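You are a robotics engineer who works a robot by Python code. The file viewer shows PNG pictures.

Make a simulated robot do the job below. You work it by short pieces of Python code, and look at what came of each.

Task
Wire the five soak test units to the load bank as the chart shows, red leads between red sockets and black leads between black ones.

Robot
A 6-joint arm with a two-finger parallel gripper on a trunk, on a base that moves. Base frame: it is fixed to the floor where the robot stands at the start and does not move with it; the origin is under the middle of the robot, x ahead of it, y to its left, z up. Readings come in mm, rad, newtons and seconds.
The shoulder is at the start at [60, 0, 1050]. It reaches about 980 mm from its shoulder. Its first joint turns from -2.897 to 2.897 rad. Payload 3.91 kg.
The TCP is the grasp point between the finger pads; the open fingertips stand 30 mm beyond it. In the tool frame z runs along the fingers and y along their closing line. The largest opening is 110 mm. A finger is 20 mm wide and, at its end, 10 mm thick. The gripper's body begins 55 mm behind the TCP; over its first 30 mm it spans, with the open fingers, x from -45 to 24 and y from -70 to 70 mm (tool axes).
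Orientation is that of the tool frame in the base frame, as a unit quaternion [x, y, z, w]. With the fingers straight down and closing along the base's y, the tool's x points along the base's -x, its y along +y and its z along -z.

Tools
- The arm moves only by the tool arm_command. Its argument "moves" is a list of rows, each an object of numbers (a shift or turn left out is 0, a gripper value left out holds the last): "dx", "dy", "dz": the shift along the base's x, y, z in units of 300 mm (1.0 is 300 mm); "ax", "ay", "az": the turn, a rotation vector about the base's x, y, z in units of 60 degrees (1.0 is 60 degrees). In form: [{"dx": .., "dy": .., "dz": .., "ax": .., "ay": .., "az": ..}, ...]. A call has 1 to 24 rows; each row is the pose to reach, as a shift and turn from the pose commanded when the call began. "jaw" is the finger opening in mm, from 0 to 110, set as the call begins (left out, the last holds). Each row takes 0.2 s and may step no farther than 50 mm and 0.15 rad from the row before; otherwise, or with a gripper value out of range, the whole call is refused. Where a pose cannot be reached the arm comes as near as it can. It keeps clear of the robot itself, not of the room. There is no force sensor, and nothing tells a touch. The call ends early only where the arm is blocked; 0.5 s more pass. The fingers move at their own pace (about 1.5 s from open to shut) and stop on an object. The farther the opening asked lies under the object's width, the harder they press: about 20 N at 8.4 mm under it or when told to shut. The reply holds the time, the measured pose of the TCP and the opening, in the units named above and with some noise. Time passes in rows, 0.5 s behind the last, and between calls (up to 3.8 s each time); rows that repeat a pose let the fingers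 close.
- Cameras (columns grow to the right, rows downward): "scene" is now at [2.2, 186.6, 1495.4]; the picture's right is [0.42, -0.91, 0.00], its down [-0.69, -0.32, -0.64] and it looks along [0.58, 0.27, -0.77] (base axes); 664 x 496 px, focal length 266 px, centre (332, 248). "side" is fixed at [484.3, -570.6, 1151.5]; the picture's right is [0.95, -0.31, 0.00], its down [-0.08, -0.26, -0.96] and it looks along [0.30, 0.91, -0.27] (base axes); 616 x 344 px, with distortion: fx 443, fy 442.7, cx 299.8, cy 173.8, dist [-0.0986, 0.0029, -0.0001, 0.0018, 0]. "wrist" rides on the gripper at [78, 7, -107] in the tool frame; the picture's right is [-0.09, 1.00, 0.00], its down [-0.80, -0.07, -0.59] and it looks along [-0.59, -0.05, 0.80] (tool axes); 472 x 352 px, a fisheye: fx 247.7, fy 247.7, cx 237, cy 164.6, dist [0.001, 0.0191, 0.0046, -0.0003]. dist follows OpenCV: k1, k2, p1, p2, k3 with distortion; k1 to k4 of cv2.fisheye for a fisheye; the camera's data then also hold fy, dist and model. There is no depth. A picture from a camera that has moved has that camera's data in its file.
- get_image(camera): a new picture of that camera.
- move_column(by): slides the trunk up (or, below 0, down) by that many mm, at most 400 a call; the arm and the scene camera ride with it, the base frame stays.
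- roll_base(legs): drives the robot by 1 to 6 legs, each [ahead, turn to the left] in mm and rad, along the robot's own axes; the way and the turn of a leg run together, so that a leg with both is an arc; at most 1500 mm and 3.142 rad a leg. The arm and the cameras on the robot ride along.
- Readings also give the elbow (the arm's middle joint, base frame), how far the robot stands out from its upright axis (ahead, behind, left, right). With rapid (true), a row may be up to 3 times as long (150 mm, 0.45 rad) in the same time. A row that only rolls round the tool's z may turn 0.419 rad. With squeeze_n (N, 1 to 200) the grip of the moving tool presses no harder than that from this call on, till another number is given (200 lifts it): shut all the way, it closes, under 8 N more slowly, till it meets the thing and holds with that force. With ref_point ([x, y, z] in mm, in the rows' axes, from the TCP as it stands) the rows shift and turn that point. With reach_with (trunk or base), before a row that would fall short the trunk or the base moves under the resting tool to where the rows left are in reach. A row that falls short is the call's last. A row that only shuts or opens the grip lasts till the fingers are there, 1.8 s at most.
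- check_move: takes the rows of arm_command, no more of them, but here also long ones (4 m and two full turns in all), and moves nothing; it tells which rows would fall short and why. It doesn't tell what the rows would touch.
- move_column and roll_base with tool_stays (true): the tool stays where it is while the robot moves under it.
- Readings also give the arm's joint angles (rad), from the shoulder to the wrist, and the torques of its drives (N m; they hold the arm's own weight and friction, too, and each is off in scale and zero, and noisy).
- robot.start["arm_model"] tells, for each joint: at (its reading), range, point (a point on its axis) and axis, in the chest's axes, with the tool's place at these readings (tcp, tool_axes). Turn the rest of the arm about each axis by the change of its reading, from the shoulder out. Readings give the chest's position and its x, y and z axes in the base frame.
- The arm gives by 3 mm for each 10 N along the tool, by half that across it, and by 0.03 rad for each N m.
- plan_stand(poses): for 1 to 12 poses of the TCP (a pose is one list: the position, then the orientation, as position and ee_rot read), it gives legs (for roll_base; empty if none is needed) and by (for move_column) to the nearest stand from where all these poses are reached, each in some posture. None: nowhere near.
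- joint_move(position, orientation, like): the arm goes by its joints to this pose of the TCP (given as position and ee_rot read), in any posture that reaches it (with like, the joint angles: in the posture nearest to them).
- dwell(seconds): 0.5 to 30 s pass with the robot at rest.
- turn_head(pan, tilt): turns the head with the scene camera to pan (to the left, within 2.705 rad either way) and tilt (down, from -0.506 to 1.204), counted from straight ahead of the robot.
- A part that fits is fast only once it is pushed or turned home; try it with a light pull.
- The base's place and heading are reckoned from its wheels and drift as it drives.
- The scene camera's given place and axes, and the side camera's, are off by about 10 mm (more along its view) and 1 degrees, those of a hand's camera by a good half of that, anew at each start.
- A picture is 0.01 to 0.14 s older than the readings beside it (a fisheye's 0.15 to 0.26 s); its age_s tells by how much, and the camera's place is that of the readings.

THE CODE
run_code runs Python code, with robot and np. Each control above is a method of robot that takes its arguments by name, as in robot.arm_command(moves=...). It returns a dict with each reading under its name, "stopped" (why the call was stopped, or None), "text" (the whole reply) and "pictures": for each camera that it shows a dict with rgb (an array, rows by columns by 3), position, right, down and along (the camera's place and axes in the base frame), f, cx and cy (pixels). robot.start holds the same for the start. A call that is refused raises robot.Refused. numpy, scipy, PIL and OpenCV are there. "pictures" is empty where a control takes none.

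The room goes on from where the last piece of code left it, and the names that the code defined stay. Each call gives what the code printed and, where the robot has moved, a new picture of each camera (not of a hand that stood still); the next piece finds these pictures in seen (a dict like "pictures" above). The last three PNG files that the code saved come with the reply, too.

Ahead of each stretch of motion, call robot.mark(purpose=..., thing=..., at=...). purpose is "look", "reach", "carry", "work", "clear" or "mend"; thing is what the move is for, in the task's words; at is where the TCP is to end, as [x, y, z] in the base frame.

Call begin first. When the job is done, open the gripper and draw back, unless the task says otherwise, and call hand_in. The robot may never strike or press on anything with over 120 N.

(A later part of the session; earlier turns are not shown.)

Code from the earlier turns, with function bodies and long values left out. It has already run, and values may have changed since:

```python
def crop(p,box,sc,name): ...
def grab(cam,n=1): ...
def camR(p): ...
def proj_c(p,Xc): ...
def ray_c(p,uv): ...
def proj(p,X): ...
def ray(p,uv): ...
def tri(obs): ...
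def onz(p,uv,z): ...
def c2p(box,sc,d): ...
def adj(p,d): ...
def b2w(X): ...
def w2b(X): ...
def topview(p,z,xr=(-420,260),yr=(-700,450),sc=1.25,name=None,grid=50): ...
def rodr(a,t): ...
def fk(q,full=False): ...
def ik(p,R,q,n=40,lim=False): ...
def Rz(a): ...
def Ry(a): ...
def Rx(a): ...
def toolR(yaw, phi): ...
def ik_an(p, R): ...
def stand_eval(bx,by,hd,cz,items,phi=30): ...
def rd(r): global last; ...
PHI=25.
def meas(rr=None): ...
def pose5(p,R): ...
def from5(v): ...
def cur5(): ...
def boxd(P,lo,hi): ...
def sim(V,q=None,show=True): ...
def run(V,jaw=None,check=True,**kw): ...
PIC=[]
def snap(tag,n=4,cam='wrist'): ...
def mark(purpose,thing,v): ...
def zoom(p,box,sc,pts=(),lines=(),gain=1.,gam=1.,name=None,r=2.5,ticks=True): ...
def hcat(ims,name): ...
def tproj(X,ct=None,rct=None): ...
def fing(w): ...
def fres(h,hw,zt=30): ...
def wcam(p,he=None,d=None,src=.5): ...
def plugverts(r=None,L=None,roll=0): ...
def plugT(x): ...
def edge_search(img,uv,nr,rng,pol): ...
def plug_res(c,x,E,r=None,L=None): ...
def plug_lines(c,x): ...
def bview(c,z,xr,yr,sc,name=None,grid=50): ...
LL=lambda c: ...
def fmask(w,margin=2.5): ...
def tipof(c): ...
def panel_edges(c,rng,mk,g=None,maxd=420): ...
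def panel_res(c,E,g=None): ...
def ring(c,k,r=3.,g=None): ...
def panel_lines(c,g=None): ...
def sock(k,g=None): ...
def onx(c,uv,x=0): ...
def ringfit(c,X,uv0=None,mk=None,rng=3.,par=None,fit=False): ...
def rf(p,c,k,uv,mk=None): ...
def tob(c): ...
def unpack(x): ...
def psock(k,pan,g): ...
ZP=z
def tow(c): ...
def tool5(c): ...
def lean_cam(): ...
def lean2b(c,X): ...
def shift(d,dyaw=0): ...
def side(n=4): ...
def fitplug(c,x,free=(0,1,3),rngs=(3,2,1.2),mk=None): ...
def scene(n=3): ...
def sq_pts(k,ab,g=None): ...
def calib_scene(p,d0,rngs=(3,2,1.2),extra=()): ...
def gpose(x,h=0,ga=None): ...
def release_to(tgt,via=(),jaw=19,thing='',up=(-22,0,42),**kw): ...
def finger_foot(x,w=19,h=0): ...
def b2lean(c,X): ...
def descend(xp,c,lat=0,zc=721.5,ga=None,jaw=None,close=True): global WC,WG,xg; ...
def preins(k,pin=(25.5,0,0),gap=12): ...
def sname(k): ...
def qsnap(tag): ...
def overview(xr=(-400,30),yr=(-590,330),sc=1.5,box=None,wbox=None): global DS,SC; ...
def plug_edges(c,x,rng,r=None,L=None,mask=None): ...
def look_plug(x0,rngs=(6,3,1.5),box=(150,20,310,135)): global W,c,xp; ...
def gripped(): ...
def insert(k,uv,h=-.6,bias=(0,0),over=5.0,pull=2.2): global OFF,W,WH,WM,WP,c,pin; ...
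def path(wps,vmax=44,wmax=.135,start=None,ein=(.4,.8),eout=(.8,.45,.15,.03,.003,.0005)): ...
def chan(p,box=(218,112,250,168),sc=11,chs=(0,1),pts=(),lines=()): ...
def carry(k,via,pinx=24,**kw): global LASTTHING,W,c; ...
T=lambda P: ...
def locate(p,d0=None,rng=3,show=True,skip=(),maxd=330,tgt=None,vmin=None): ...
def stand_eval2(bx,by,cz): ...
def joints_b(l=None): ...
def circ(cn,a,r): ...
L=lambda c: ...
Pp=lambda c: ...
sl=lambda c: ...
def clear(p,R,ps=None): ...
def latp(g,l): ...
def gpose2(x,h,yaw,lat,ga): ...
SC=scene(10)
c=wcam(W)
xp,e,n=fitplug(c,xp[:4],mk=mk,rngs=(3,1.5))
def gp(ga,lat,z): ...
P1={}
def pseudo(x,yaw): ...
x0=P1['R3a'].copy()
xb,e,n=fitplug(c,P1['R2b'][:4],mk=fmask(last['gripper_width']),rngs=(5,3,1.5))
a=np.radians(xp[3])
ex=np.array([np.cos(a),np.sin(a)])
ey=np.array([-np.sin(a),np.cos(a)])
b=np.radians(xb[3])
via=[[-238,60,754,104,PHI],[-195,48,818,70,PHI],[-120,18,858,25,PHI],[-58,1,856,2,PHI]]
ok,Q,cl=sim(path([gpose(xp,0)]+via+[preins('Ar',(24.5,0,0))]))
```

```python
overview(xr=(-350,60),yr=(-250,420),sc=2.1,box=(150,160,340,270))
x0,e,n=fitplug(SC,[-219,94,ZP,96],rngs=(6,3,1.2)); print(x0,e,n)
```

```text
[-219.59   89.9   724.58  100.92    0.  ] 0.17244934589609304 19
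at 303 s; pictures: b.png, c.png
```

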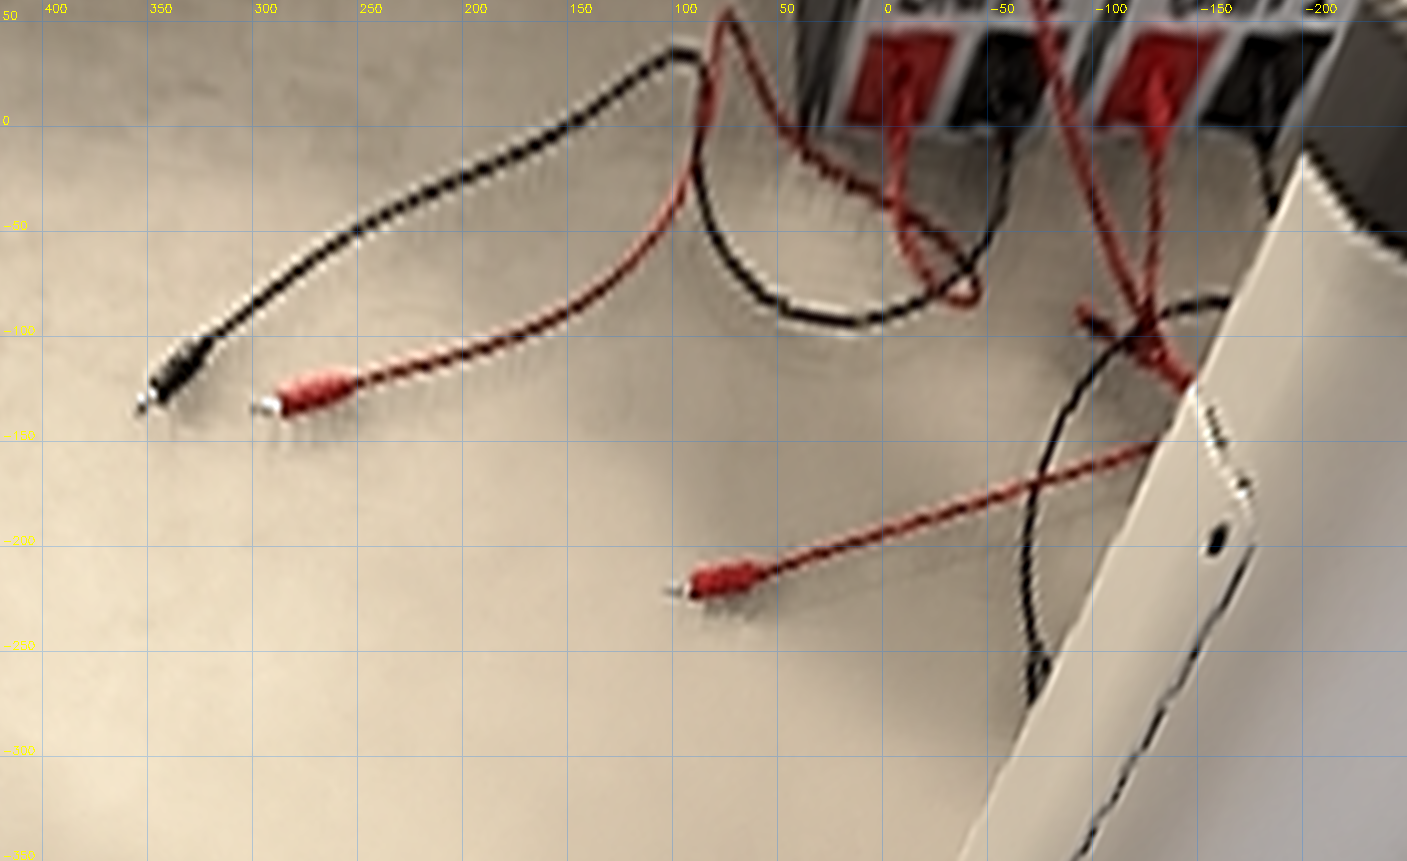

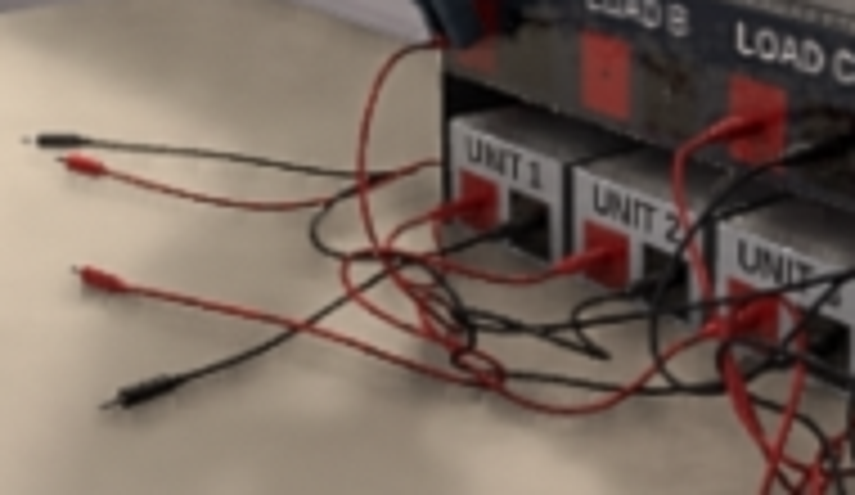

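```python
release_to(gpose(x0,38),via=[[-130,40,868,45,PHI],[-200,72,800,88,PHI]],thing='red lead of unit 2')
look_plug(x0)
```

```text
t 303.5 cmd [-15.66  -0.43 849.93  -0.35  25.  ] meas-cmd [-2.27 -0.32 -0.86 -0.04 -0.2 ] jaw 18.4 tq [0.74, -17.9, -0.94, -8.65, 0.01, -0.56, -0.03]
rows 20 ok True q_end [ 0.25  0.33  2.06  0.48  0.99 -2.31] margin [2.58 1.65 0.5  2.33 1.   0.69] maxstep 0.21 minJ5 0.62 clear hand/arm/table [ 13.12  81.86 109.64]
t 307.6 cmd [-217.22   77.63  762.58  100.92   25.  ] meas-cmd [-0.19 -0.66 -1.64 -0.29  0.15] jaw 18.4 tq [1.13, -15.62, -0.47, -6.32, 0.24, 0.05, -0.04]
cam in tool (meas) [  79.29    8.46 -106.21] (cmd) [  80.88    9.76 -104.72] rot [ 0.05  0.05 -0.15] [ 0.23  0.39 -0.1 ]
plug [-219.4    89.77  724.58  100.5     0.  ] rms 0.30 61 tip [-218.03   76.58  760.69  100.58   25.18] pitch-free [-219.35   89.5   724.58  100.38   -1.36]
at 308 s; pictures: scene, wrist, side, a.png
```

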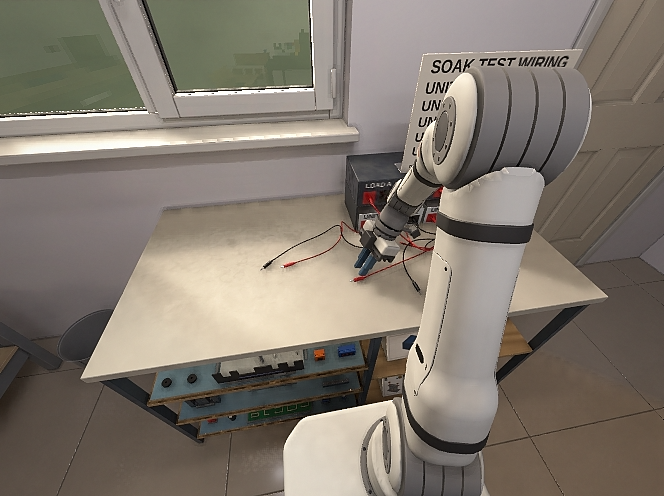

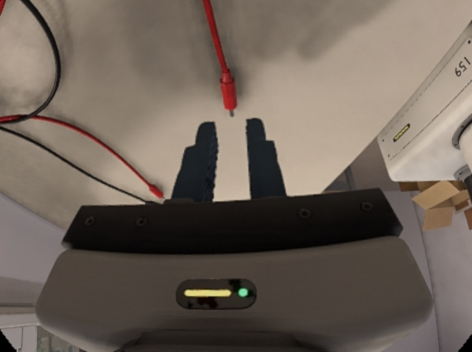

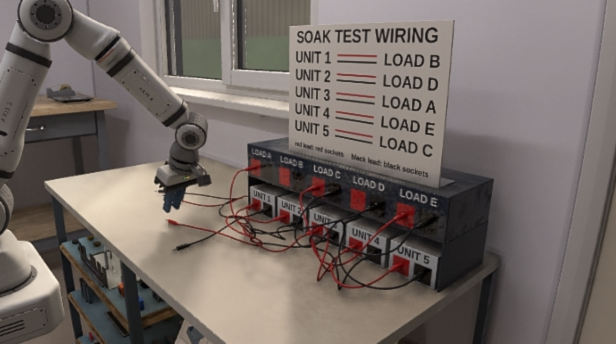

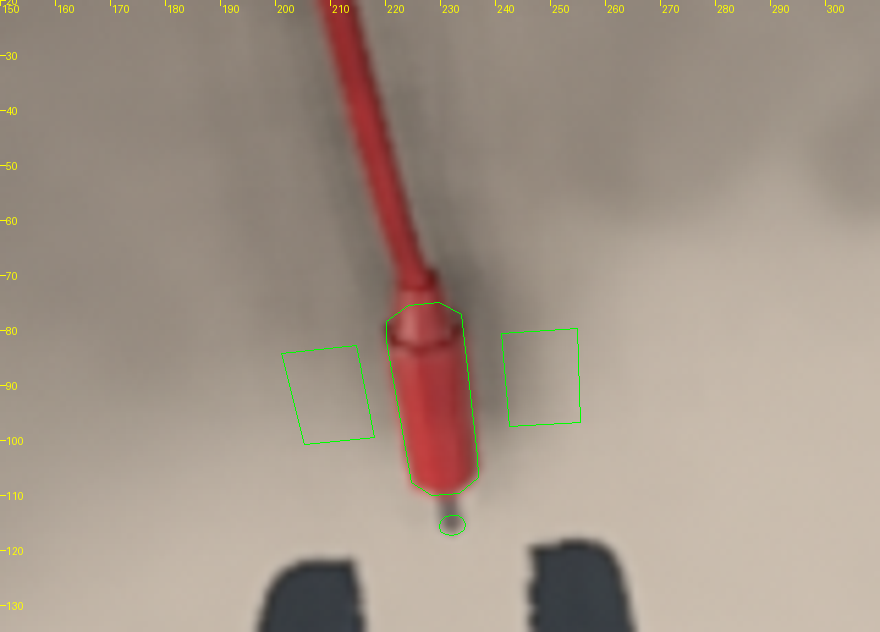

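```python
OFF=np.array([-.5,-2.2,.1]); DPRI=np.array([0,-1.2,1.3,0,0,0])
via=[[-216,72,758,99,PHI],[-200,-30,848,62,PHI],[-160,-170,895,26,PHI],[-105,-300,895,6,PHI],[-62,-350,868,0,PHI]]
ok,Q,cl=sim(path([gpose(xp,0)]+via+[preins('Dr',(24.5,0,0))])); assert ok and cl[0]>10
cg=descend(xp,c,lat=0,zc=724.0,ga=13.6)
if gripped(): carry('Dr',via,pinx=24.5,vmax=38)
```

```text
rows 23 ok True q_end [ 0.73  0.73  1.11  0.34  0.99 -0.87] margin [2.1  1.33 0.48 2.34 0.97 0.66] maxstep 0.13 minJ5 0.93 clear hand/arm/table [27.23 80.79 83.29]
rows 8 ok True q_end [ 0.25  0.4   2.09  0.51  0.91 -2.37] margin [2.61 1.66 0.47 2.35 1.02 0.64] maxstep 0.03 minJ5 0.91 clear hand/arm/table [148.65 152.58  71.05]
t 309.3 cmd [-216.11   77.44  724.    100.5    25.  ] meas-cmd [ 0.76 -1.99  0.75 -0.02  0.17] jaw 18.4 tq [0.6, -14.96, -0.52, -5.07, 0.0, -0.09, -0.08]
cam in tool (meas) [  78.69    8.54 -104.62] (cmd) [  80.67    8.48 -105.93] rot [-0.05 -0.13  0.03] [ 0.13 -0.03  0.17]
tip [-216.32   75.57  723.8   100.54   25.14] plug [-219.13   88.41  724.58  100.17    0.  ] rms 0.45 62 in hand [13.14  0.41  0.75] dyaw -0.4
t 310.1 cmd [-216.11   77.44  724.    100.5    25.  ] meas-cmd [-1.38 -1.22 -0.08  0.17  0.05] jaw 10.0 tq [-0.21, -14.83, -0.69, -6.05, 0.38, -0.18, 0.01]
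cam in tool (meas) [  78.68    7.84 -105.55] (cmd) [  79.72    9.06 -105.81] rot [ 0.17  0.05 -0.04] [ 0.22 -0.1   0.06]
rows 23 ok True q_end [ 0.73  0.73  1.11  0.34  0.99 -0.87] margin [2.1  1.33 0.47 2.35 0.97 0.63] maxstep 0.12 minJ5 0.91 clear hand/arm/table [27.23 80.79 85.5 ]
t 314.8 cmd [ -36.29 -354.9   851.18    0.     25.  ] meas-cmd [ 0.51 -1.62 -1.46 -0.03  0.05] jaw 10.1 tq [0.87, -24.85, -0.82, -8.96, 0.3, -0.58, -0.12]
cam in tool (meas) [  78.62    7.05 -105.65] (cmd) [  78.91    5.7  -104.03] rot [-0.02 -0.12 -0.01] [ 0.04 -0.04  0.08]
d [-1.23 -0.85  2.3   0.08 -0.04  0.14] tip [ -36.88 -357.12  851.6     0.16   25.08] {'Bk': [-0.3, -0.3]} edges 329 0.23
at 315 s; pictures: scene, wrist, side, a.png
```

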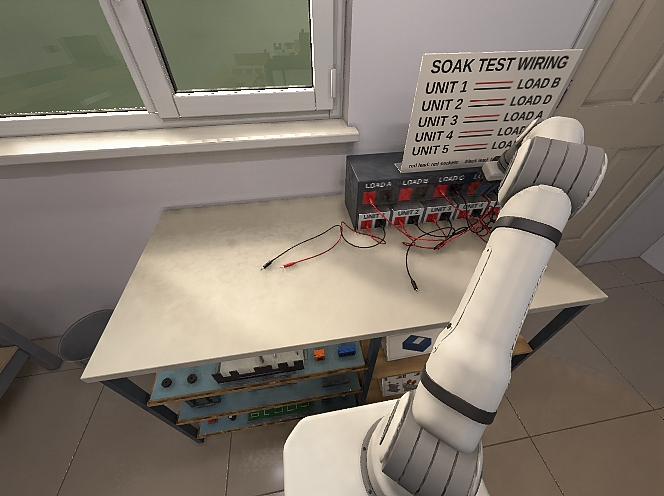

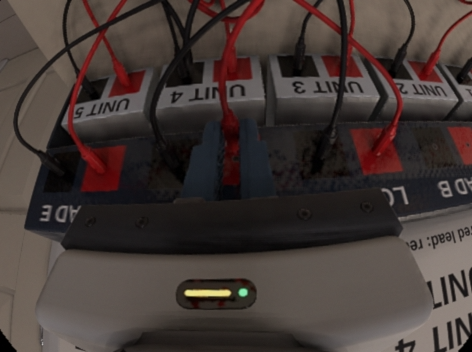

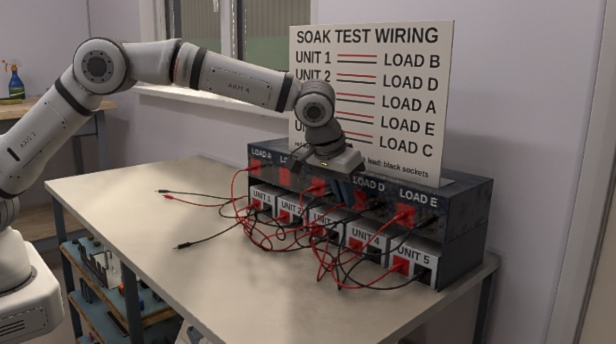

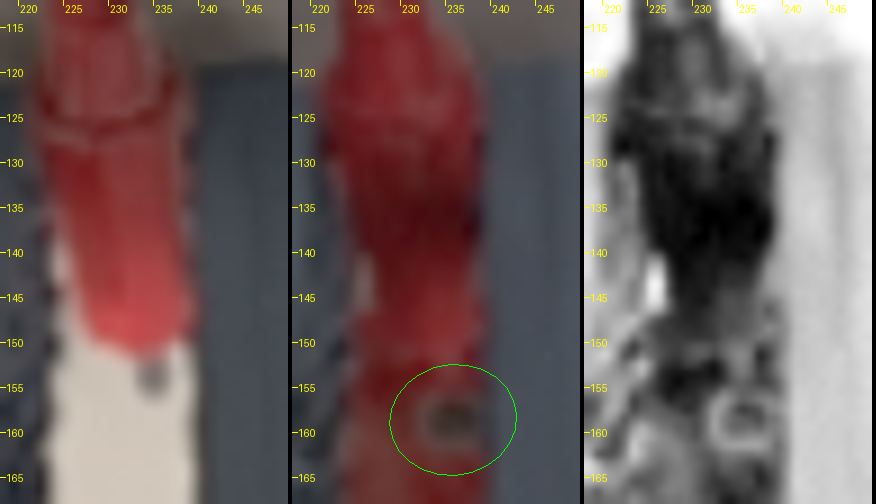

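```python
print(insert('Dr',(235.0,153.6),-.3,over=5.5,pull=2.2))
```

```text
d [-1.25 -0.84  2.25  0.08 -0.05  0.14] tip [ -36.89 -357.11  851.56    0.16   25.1 ] {'Bk': [-0.3, -0.3], 'Dr': [0.0, -0.2]} edges 329 0.23
pin [26.47  0.01 -0.3 ] to go [10.13 -0.08 -1.52] OFF [-0.6  -2.2   0.38]
rows 6 ok True q_end [ 0.72  0.77  1.05  0.33  1.01 -0.84] margin [2.13 1.29 1.02 2.52 1.   2.13] maxstep 0.02 minJ5 0.98 clear hand/arm/table [ 12.53  66.16 196.61]
t 316.1 cmd [ -21.66 -354.99  849.56   -0.16   25.  ] meas-cmd [-1.37 -1.14 -0.23  0.26  0.07] jaw 10.1 tq [0.12, -23.94, -0.63, -8.72, 0.52, -0.92, -0.07]
half: pin-hole [ 3.29 -0.2   0.91] dtq5 -0.34
rows 6 ok True q_end [ 0.71  0.8   0.99  0.32  1.03 -0.82] margin [2.14 1.26 0.96 2.53 0.98 2.15] maxstep 0.02 minJ5 1.00 clear hand/arm/table [  0.63  54.26 196.41]
t 317.7 cmd [  -9.76 -354.99  849.36   -0.16   25.  ] meas-cmd [-7.38 -1.22  0.12  0.26 -0.61] jaw 10.0 tq [-5.63, -24.47, -0.74, -12.02, 2.02, -2.99, -0.05]
home: pin-hole [10.27 -0.06  0.92] dtq5 -2.41
rows 5 ok True q_end [ 0.71  0.78  1.03  0.33  1.02 -0.83] margin [2.15 1.26 0.97 2.54 0.97 2.17] maxstep 0.02 minJ5 1.02 clear hand/arm/table [  3.03  56.67 196.8 ]
t 318.8 cmd [ -18.08 -354.99  850.71   -0.16   25.  ] meas-cmd [ 0.76 -1.4  -0.01  0.24  0.4 ] jaw 10.0 tq [1.88, -24.87, -0.86, -8.37, 0.01, 0.14, -0.17]
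pull: pin-hole [10.31  0.02  0.93] dtq5 0.72
True
at 319 s; pictures: scene, wrist, side, a.png
```

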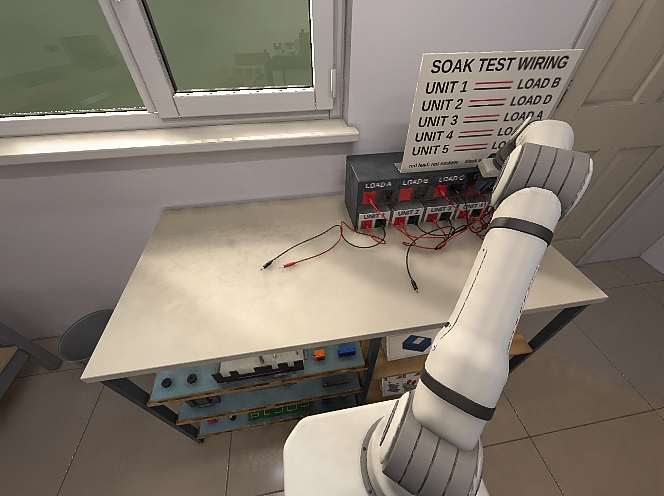

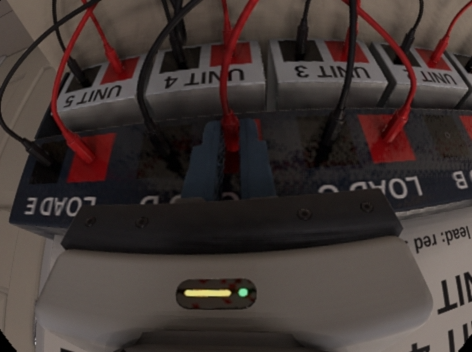

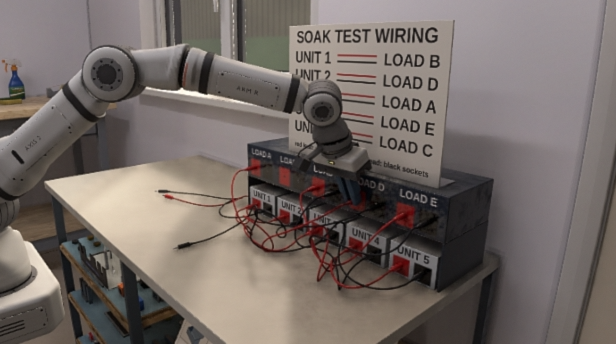

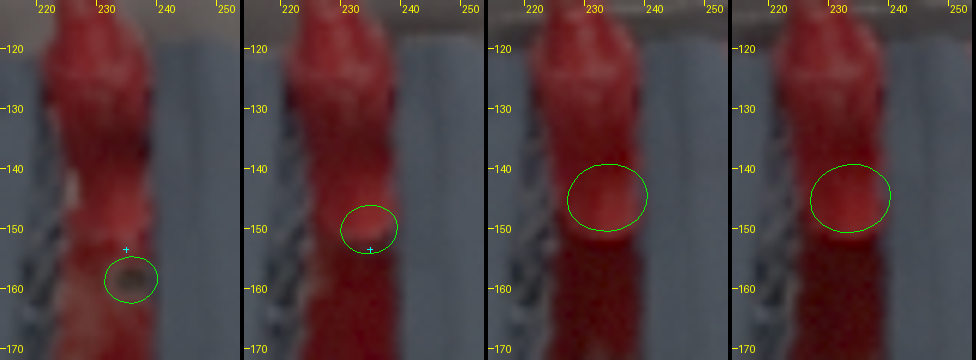

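```python
overview(xr=(-350,60),yr=(-400,150),sc=2.5,box=(160,160,350,270))
x0,e,n=fitplug(SC,[-280,-73,ZP,-170],rngs=(6,3,1.2)); print(x0,e,n)
a=shift([-22,0,42])
via=[[-150,-260,895,-45,PHI],[-250,-120,850,-125,PHI]]
V=path([a]+via+[gpose(x0,38)]); ok,Q,cl=sim(V); print(Q.round(2)[::3])
sim(path([gpose(x0,0)],start=V[-1]),q=Q[-1])
```

```text
[-276.88  -70.72  724.58 -182.36    0.  ] 0.2554670297174478 18
rows 31 ok True q_end [ 0.34  0.42  1.91 -0.13  1.23  2.92] margin [2.12 1.29 0.61 2.35 0.75 0.08] maxstep 0.23 minJ5 0.71 clear hand/arm/table [ 15.47  69.11 109.64]
[[ 0.71  0.77  1.04  0.33  1.   -0.84]
 [ 0.74  0.58  1.27  0.3   0.96 -0.75]
 [ 0.67  0.36  1.6   0.1   0.75 -0.21]
 [ 0.57  0.24  1.79 -0.22  0.72  0.48]
 [ 0.45  0.17  1.9  -0.45  0.83  1.11]
 [ 0.35  0.16  1.95 -0.51  0.99  1.62]
 [ 0.29  0.2   1.95 -0.47  1.14  2.03]
 [ 0.28  0.28  1.92 -0.37  1.24  2.37]
 [ 0.3   0.35  1.91 -0.24  1.26  2.69]
 [ 0.34  0.42  1.91 -0.14  1.23  2.9 ]
 [ 0.34  0.42  1.91 -0.13  1.23  2.92]]
rows 6 ok True q_end [ 0.34  0.48  1.94 -0.13  1.14  2.93] margin [2.52 1.58 0.63 2.73 0.78 0.07] maxstep 0.05 minJ5 1.14 clear hand/arm/table [100.81 120.14  71.64]
at 319 s; pictures: b.png, c.png
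```

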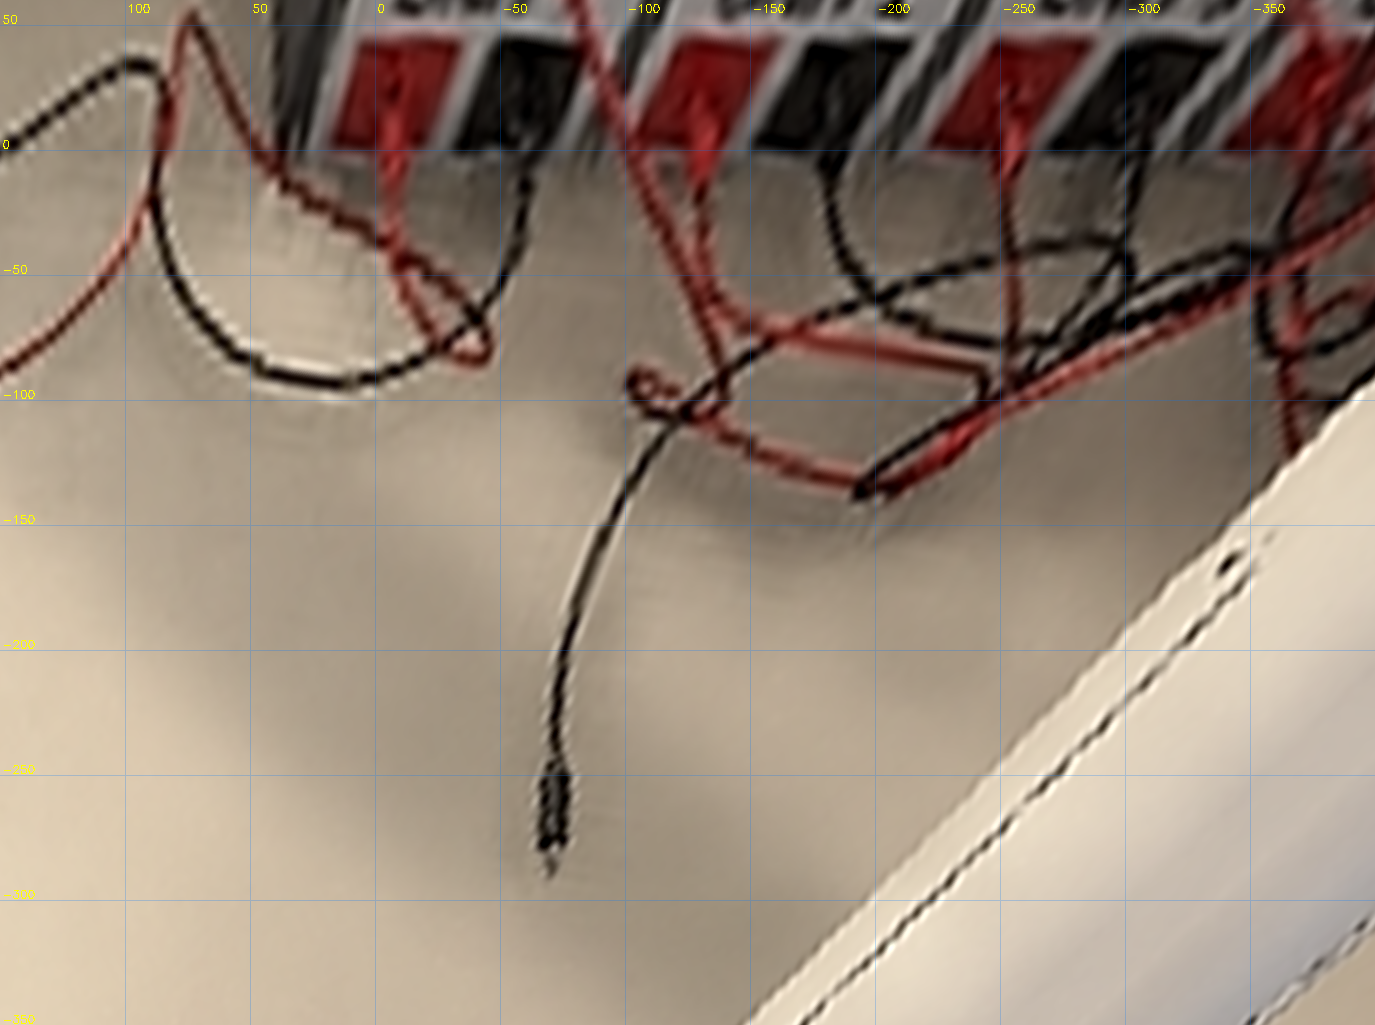

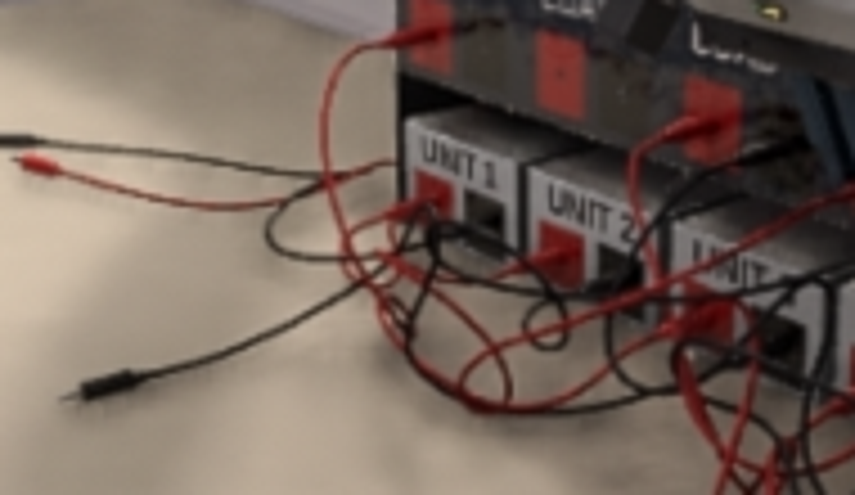

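```python
x0[3]=-181.5
release_to(gpose(x0,38),via=via,thing='black lead of unit 3')
look_plug(x0)
```

```text
t 319.5 cmd [ -18.08 -354.99  850.71   -0.16   25.  ] meas-cmd [-1.14 -0.74 -1.78  0.07 -0.34] jaw 18.8 tq [0.86, -24.69, -0.94, -8.94, 0.24, -0.42, -0.07]
rows 31 ok True q_end [ 0.34  0.42  1.91 -0.14  1.23  2.91] margin [2.12 1.28 0.61 2.35 0.75 0.09] maxstep 0.23 minJ5 0.71 clear hand/arm/table [ 15.45  69.08 109.64]
t 326.3 cmd [-264.38  -71.04  762.58 -181.5    25.  ] meas-cmd [-0.83  0.93 -1.21  0.09 -0.17] jaw 18.8 tq [0.64, -16.72, -1.0, -6.37, -0.17, 0.24, -0.09]
cam in tool (meas) [  77.94    8.86 -106.53] (cmd) [  77.26    7.38 -105.35] rot [ 0.03 -0.07 -0.04] [-0.17 -0.25 -0.18]
plug [-279.05  -70.82  724.58 -182.67    0.  ] rms 0.16 60 tip [-265.51  -71.13  761.54  178.62   24.84] pitch-free [-278.89  -70.83  724.58 -182.73   -1.19]
at 326 s; pictures: scene, wrist, side, a.png
```

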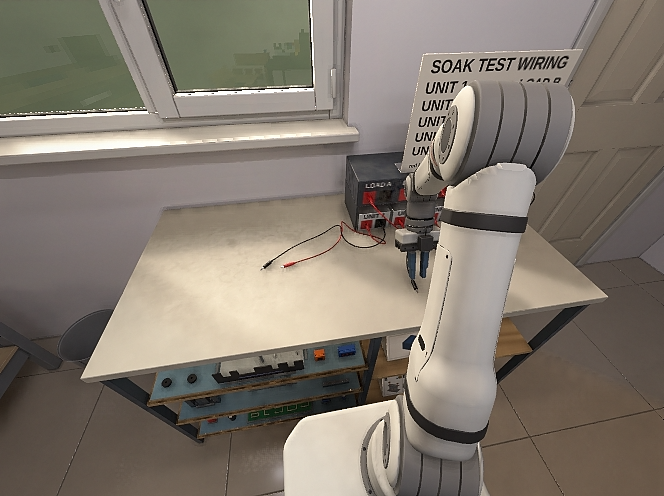

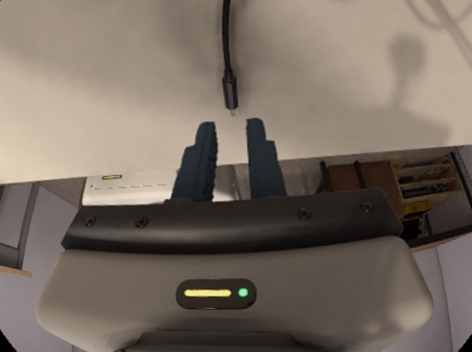

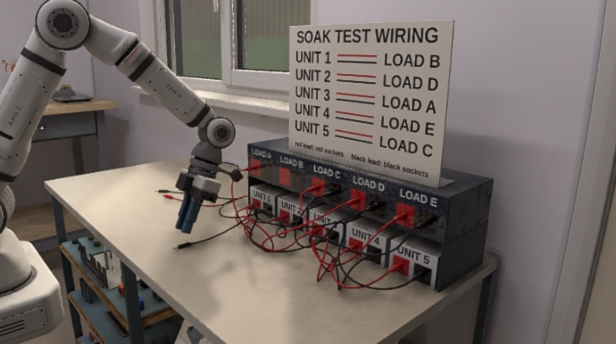

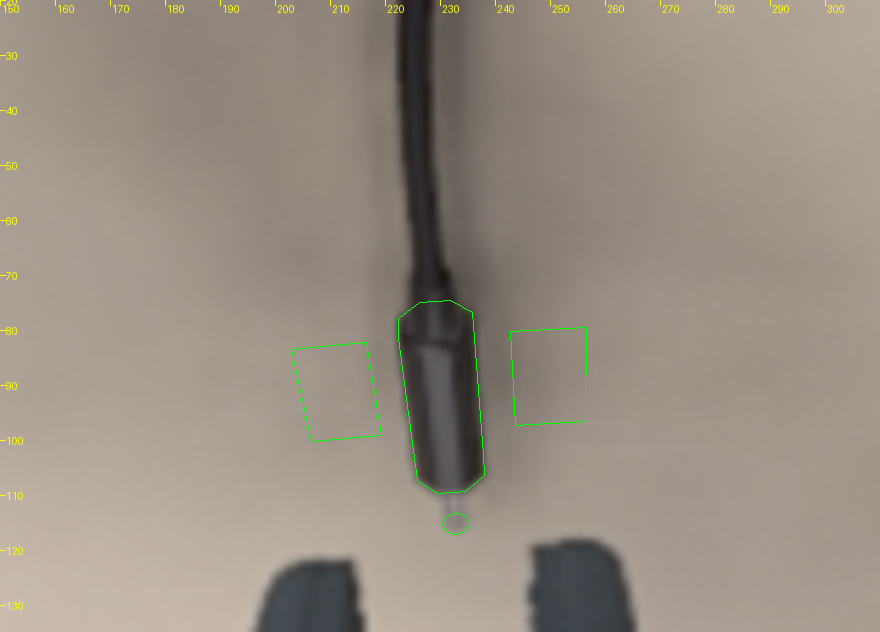

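```python
OFF=np.array([-1.2,.2,.3]); DPRI=np.array([-.7,.9,1.3,0,0,0])
via=[[-263,-72,756,-180,PHI],[-228,-100,825,-128,PHI],[-168,-100,868,-66,PHI],[-102,-64,870,-18,PHI],[-58,-52,858,-2,PHI]]
ok,Q,cl=sim(path([gpose(xp,0)]+via+[preins('Ak',(24.5,0,0))])); assert ok and cl[0]>10
cg=descend(xp,c,lat=0,zc=723.7,ga=13.6)
if gripped(): carry('Ak',via,pinx=24.5)
```

```text
rows 31 ok True q_end [ 0.28  0.35  1.74  0.19  0.63 -0.4 ] margin [2.52 1.6  0.58 2.34 0.74 0.08] maxstep 0.21 minJ5 0.60 clear hand/arm/table [26.53 81.58 85.34]
rows 8 ok True q_end [ 0.34  0.49  1.94 -0.13  1.14  2.93] margin [2.52 1.57 0.63 2.72 0.79 0.07] maxstep 0.03 minJ5 1.14 clear hand/arm/table [100.75 119.97  70.75]
t 328.0 cmd [-264.33  -71.37  723.7  -182.67   25.  ] meas-cmd [ 0.15 -2.25  0.86  0.3   0.23] jaw 18.8 tq [0.24, -16.1, -0.43, -5.75, 0.04, -0.23, -0.03]
cam in tool (meas) [  77.18    7.58 -104.57] (cmd) [  77.62    8.96 -105.17] rot [-0.06  0.04 -0.02] [ 0.15 -0.3   0.01]
tip [-265.15  -73.82  723.9   177.61   25.2 ] plug [-277.41  -72.55  724.58 -182.92    0.  ] rms 0.21 62 in hand [12.31 -0.76  0.64] dyaw -0.5
t 328.8 cmd [-264.33  -71.37  723.7  -182.67   25.  ] meas-cmd [-0.06 -0.53  1.26  0.17  0.22] jaw 10.2 tq [1.39, -16.41, -0.62, -5.62, -0.37, -0.18, -0.04]
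cam in tool (meas) [  77.92    8.43 -104.44] (cmd) [  77.88    8.54 -105.29] rot [-0.02 -0.08  0.04] [ 0.18 -0.26  0.08]
rows 30 ok True q_end [ 0.28  0.36  1.74  0.19  0.63 -0.4 ] margin [2.52 1.57 0.59 2.34 0.75 0.07] maxstep 0.22 minJ5 0.59 clear hand/arm/table [26.53 81.58 88.11]
t 335.4 cmd [-35.59 -51.13 850.98   0.    25.  ] meas-cmd [-0.34  0.4  -0.71  0.04  0.24] jaw 10.2 tq [0.04, -17.3, -1.04, -8.48, 0.01, -0.54, -0.01]
cam in tool (meas) [  78.8     5.68 -105.  ] (cmd) [  79.97    5.72 -104.19] rot [-0.03  0.16 -0.04] [ 0.19  0.02 -0.2 ]
d [-1.45  0.03  1.98  0.21  0.01  0.18] tip [-37.24 -51.43 851.46   0.13  25.21] {'Bk': [0.1, -0.2]} edges 281 0.27
at 335 s; pictures: scene, wrist, side, a.png
```

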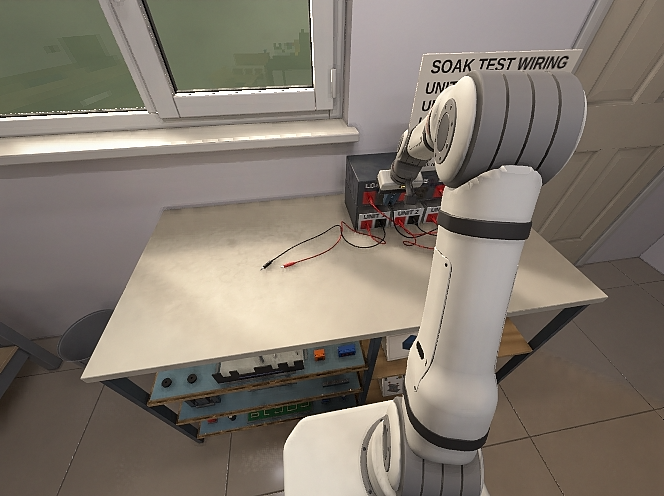

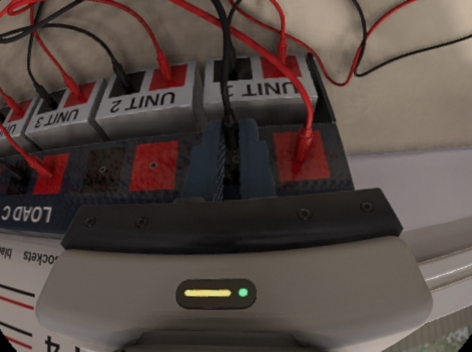

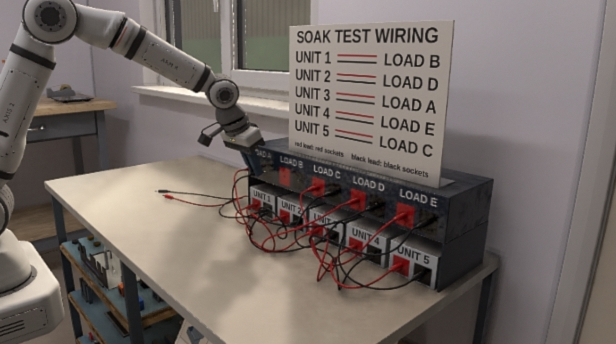

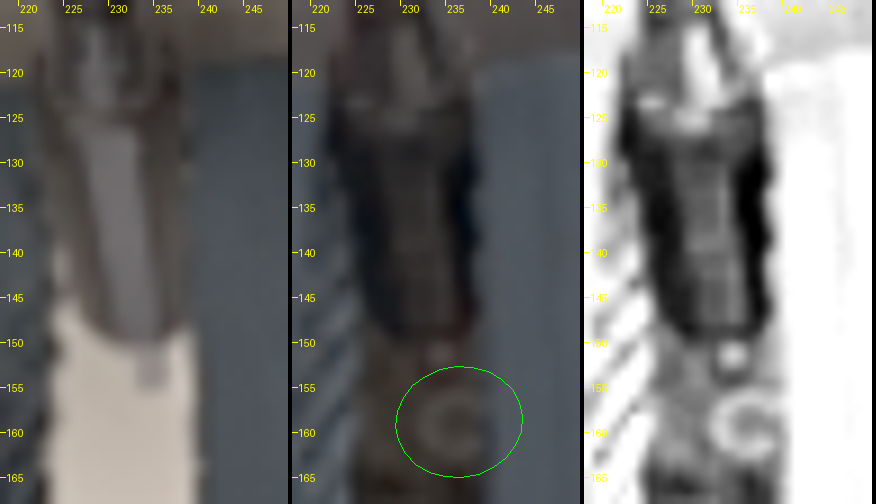

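```python
print(insert('Ak',(234.7,152.7),-.3,over=5.5,pull=2.2))
```

```text
d [-1.48  0.13  1.92  0.18 -0.02  0.16] tip [-37.26 -51.35 851.4    0.11  25.23] {'Ak': [0.0, -0.2], 'Bk': [0.1, -0.2]} edges 281 0.26
pin [25.17 -0.1  -0.3 ] to go [11.8   0.46 -1.42] OFF [-1.67 -0.21  0.42]
rows 7 ok True q_end [ 0.27  0.4   1.68  0.18  0.64 -0.38] margin [2.59 1.66 0.82 2.67 1.36 2.6 ] maxstep 0.02 minJ5 0.62 clear hand/arm/table [ 10.18  68.17 196.51]
t 337.0 cmd [-19.29 -50.67 849.45  -0.11  25.  ] meas-cmd [-2.73 -0.91 -0.12  0.13  0.1 ] jaw 10.2 tq [0.13, -16.5, -0.61, -9.2, 0.31, -1.54, -0.08]
half: pin-hole [3.22 0.05 1.1 ] dtq5 -1.00
rows 6 ok True q_end [ 0.26  0.43  1.64  0.17  0.66 -0.37] margin [2.59 1.63 0.87 2.68 1.35 2.61] maxstep 0.02 minJ5 0.64 clear hand/arm/table [  0.    59.56 196.31]
t 338.3 cmd [ -7.39 -50.67 849.25  -0.11  25.  ] meas-cmd [-7.23 -0.77  0.4   0.12 -0.71] jaw 10.1 tq [-1.96, -16.55, -1.03, -13.01, 0.91, -3.71, -0.04]
home: pin-hole [ 9.82 -0.09  0.84] dtq5 -3.17
rows 5 ok True q_end [ 0.26  0.4   1.67  0.18  0.65 -0.37] margin [2.6  1.64 0.89 2.69 1.34 2.63] maxstep 0.01 minJ5 0.65 clear hand/arm/table [  0.81  61.6  196.7 ]
t 339.4 cmd [-16.17 -50.67 850.62  -0.11  25.  ] meas-cmd [ 1.49 -0.71 -1.26  0.01  0.22] jaw 10.1 tq [0.37, -18.81, -0.67, -7.91, 0.06, -0.12, -0.03]
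pull: pin-hole [ 9.69 -0.05  0.93] dtq5 0.42
True
at 339 s; pictures: scene, wrist, side, a.png
```

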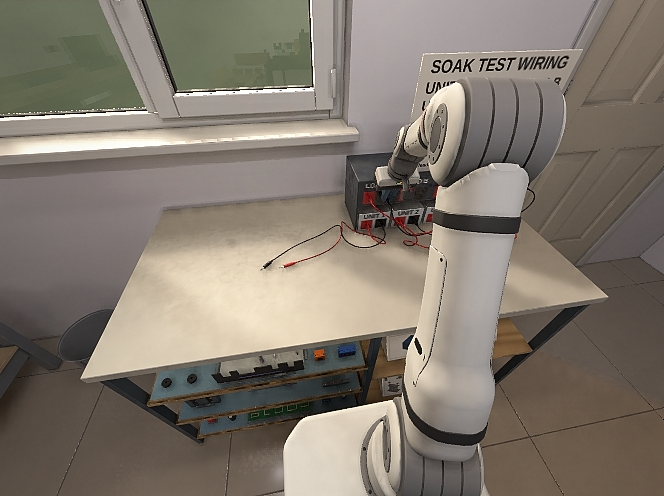

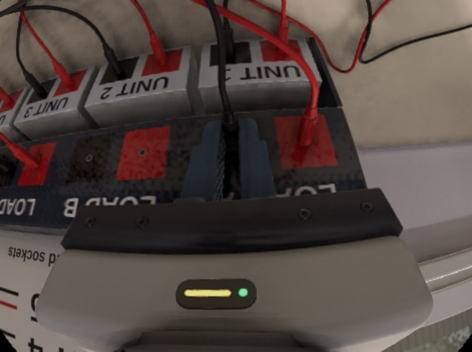

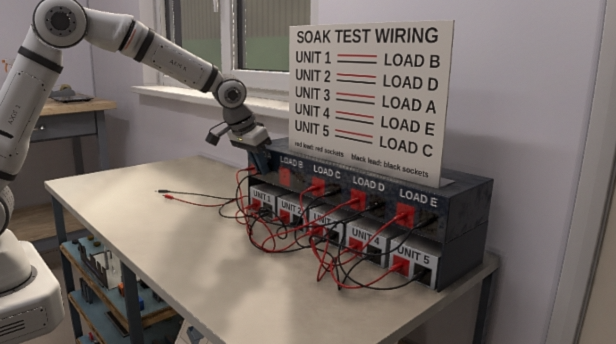

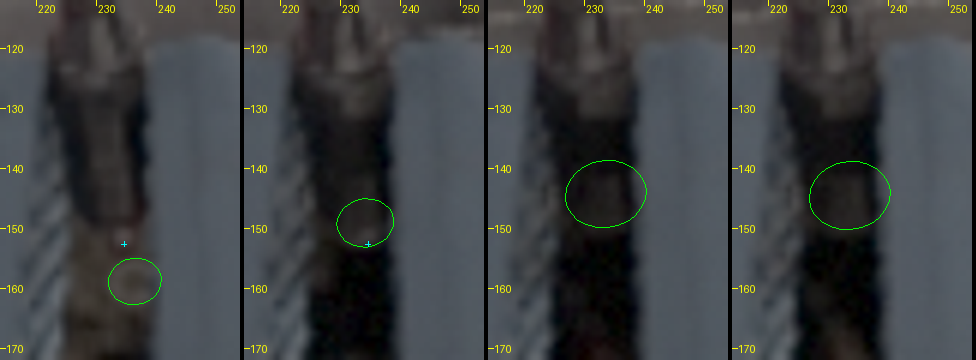

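```python
overview(xr=(-250,120),yr=(-200,420),sc=2.2,box=(150,160,340,270))
for nm in ('K1a','R1a'):
    P1[nm],e,n=fitplug(SC,P1[nm][:4],rngs=(6,3,1.2)); print(nm,P1[nm],e,n)
pk=[p for p in PIC if p['tag']=='preins U1k'][-1]
zoom(pk,(330,60,472,200),7,gam=.7,name='a.png',ticks=False)
```

```text
K1a [-126.06  345.05  724.58  128.83    0.  ] 0.513059674005565 19
R1a [-133.21  286.63  724.58   99.43    0.  ] 0.5415794921092589 19
at 339 s; pictures: b.png, c.png, a.png
```

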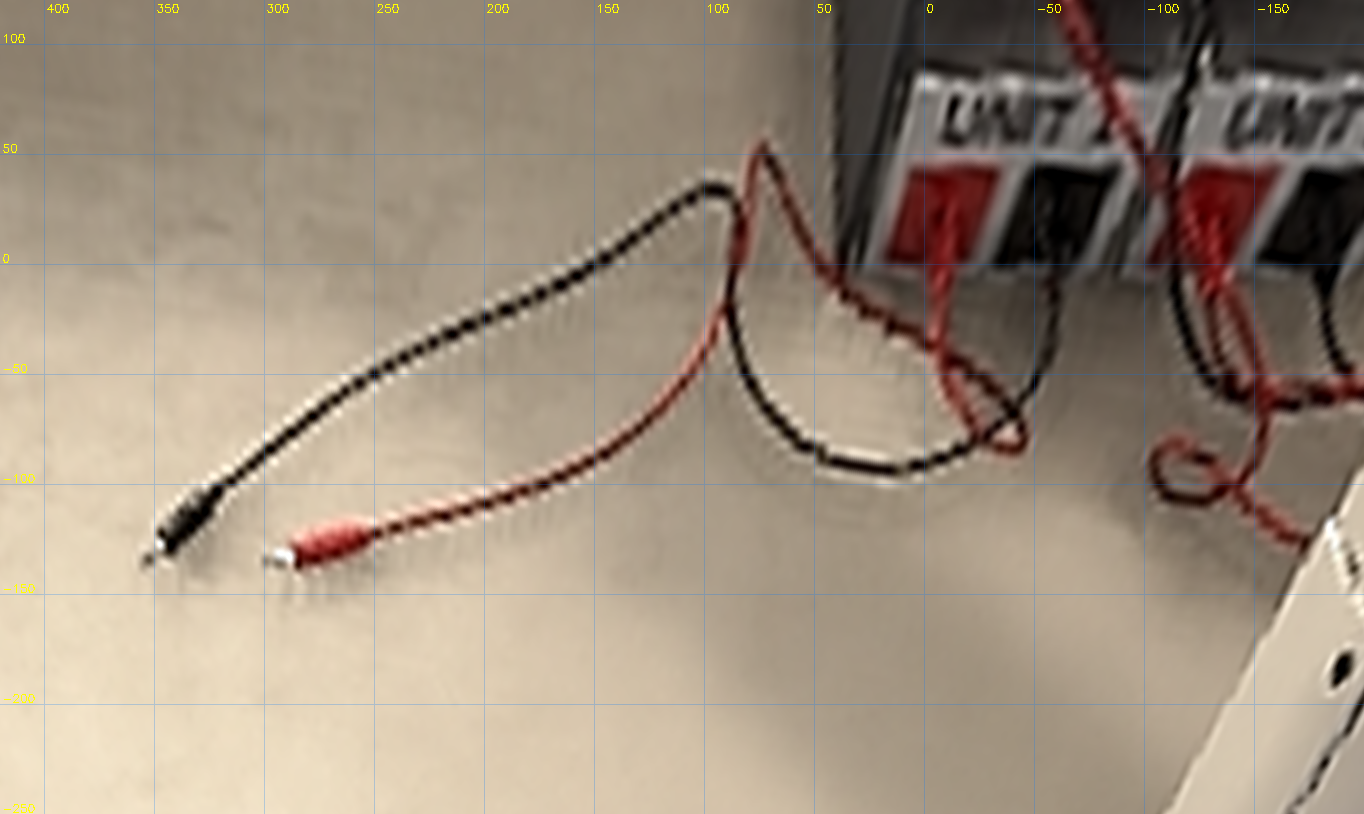

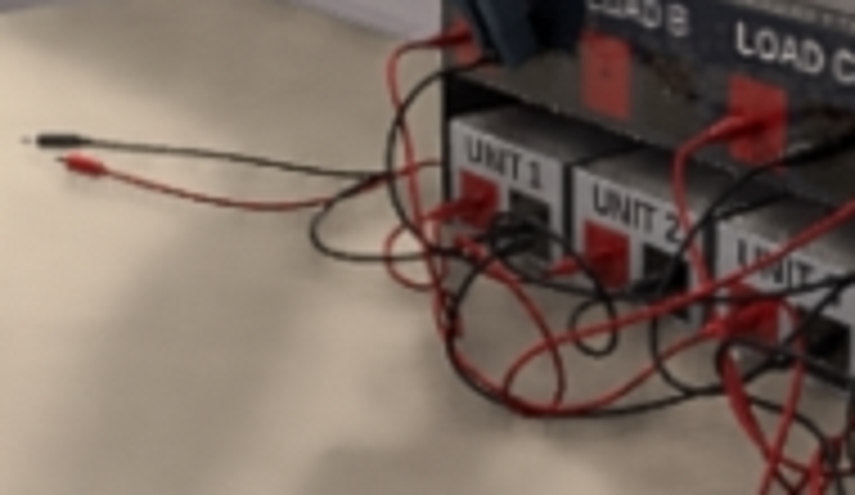

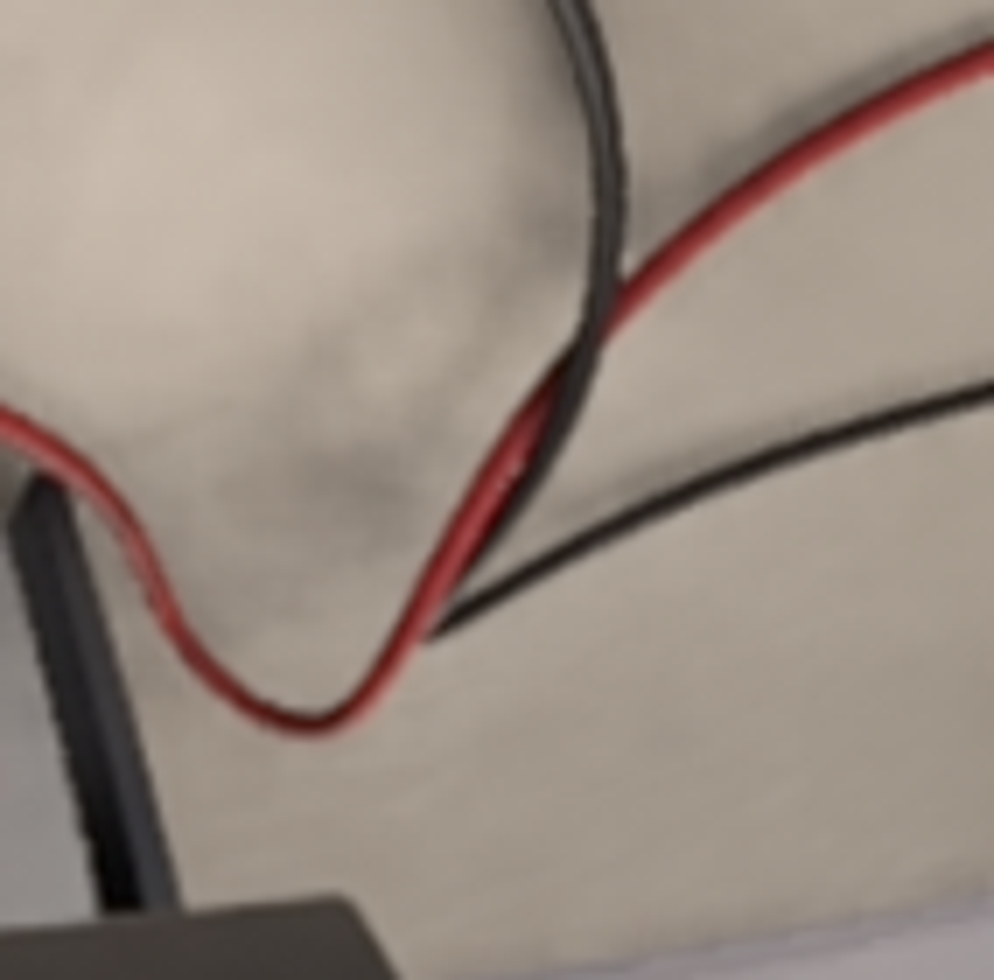

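```python
x0=P1['K1a'].copy()
via=[[-105,70,885,48,PHI],[-120,255,815,108,PHI]]
ok,Q,cl=sim(path([shift([-22,0,42])]+via+[gpose(x0,38),gpose(x0,0)])); assert ok
release_to(gpose(x0,38),via=via,thing='black lead of unit 1')
look_plug(x0,rngs=(8,4,1.5))
```

```text
rows 25 ok True q_end [-0.29  0.7   1.54  0.45  1.12 -2.2 ] margin [2.58 1.36 0.72 2.36 0.81 0.8 ] maxstep 0.18 minJ5 0.64 clear hand/arm/table [13.93 76.99 71.64]
t 340.2 cmd [-16.17 -50.67 850.62  -0.11  25.  ] meas-cmd [-1.23 -0.69 -0.28  0.15  0.13] jaw 19.0 tq [0.79, -17.83, -0.89, -8.21, 0.08, -0.57, -0.06]
rows 24 ok True q_end [-0.29  0.65  1.51  0.44  1.19 -2.16] margin [2.58 1.41 0.72 2.36 0.82 0.84] maxstep 0.18 minJ5 0.64 clear hand/arm/table [ 13.91  76.97 109.64]
t 345.3 cmd [-118.23  335.31  762.58  128.83   25.  ] meas-cmd [-0.5  -0.49  0.12 -0.03 -0.03] jaw 19.0 tq [0.99, -21.25, -0.87, -8.05, 0.38, 0.02, -0.06]
cam in tool (meas) [  78.54    8.57 -105.37] (cmd) [  78.46    9.   -105.58] rot [ 0.11 -0.09 -0.06] [ 0.07 -0.17 -0.27]
plug [-129.13  343.15  724.58  134.48    0.  ] rms 0.32 61 tip [-119.64  334.49  762.32  128.82   25.03] pitch-free [-129.12  343.13  724.58  134.45   -0.23]
at 345 s; pictures: scene, wrist, side, a.png
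```

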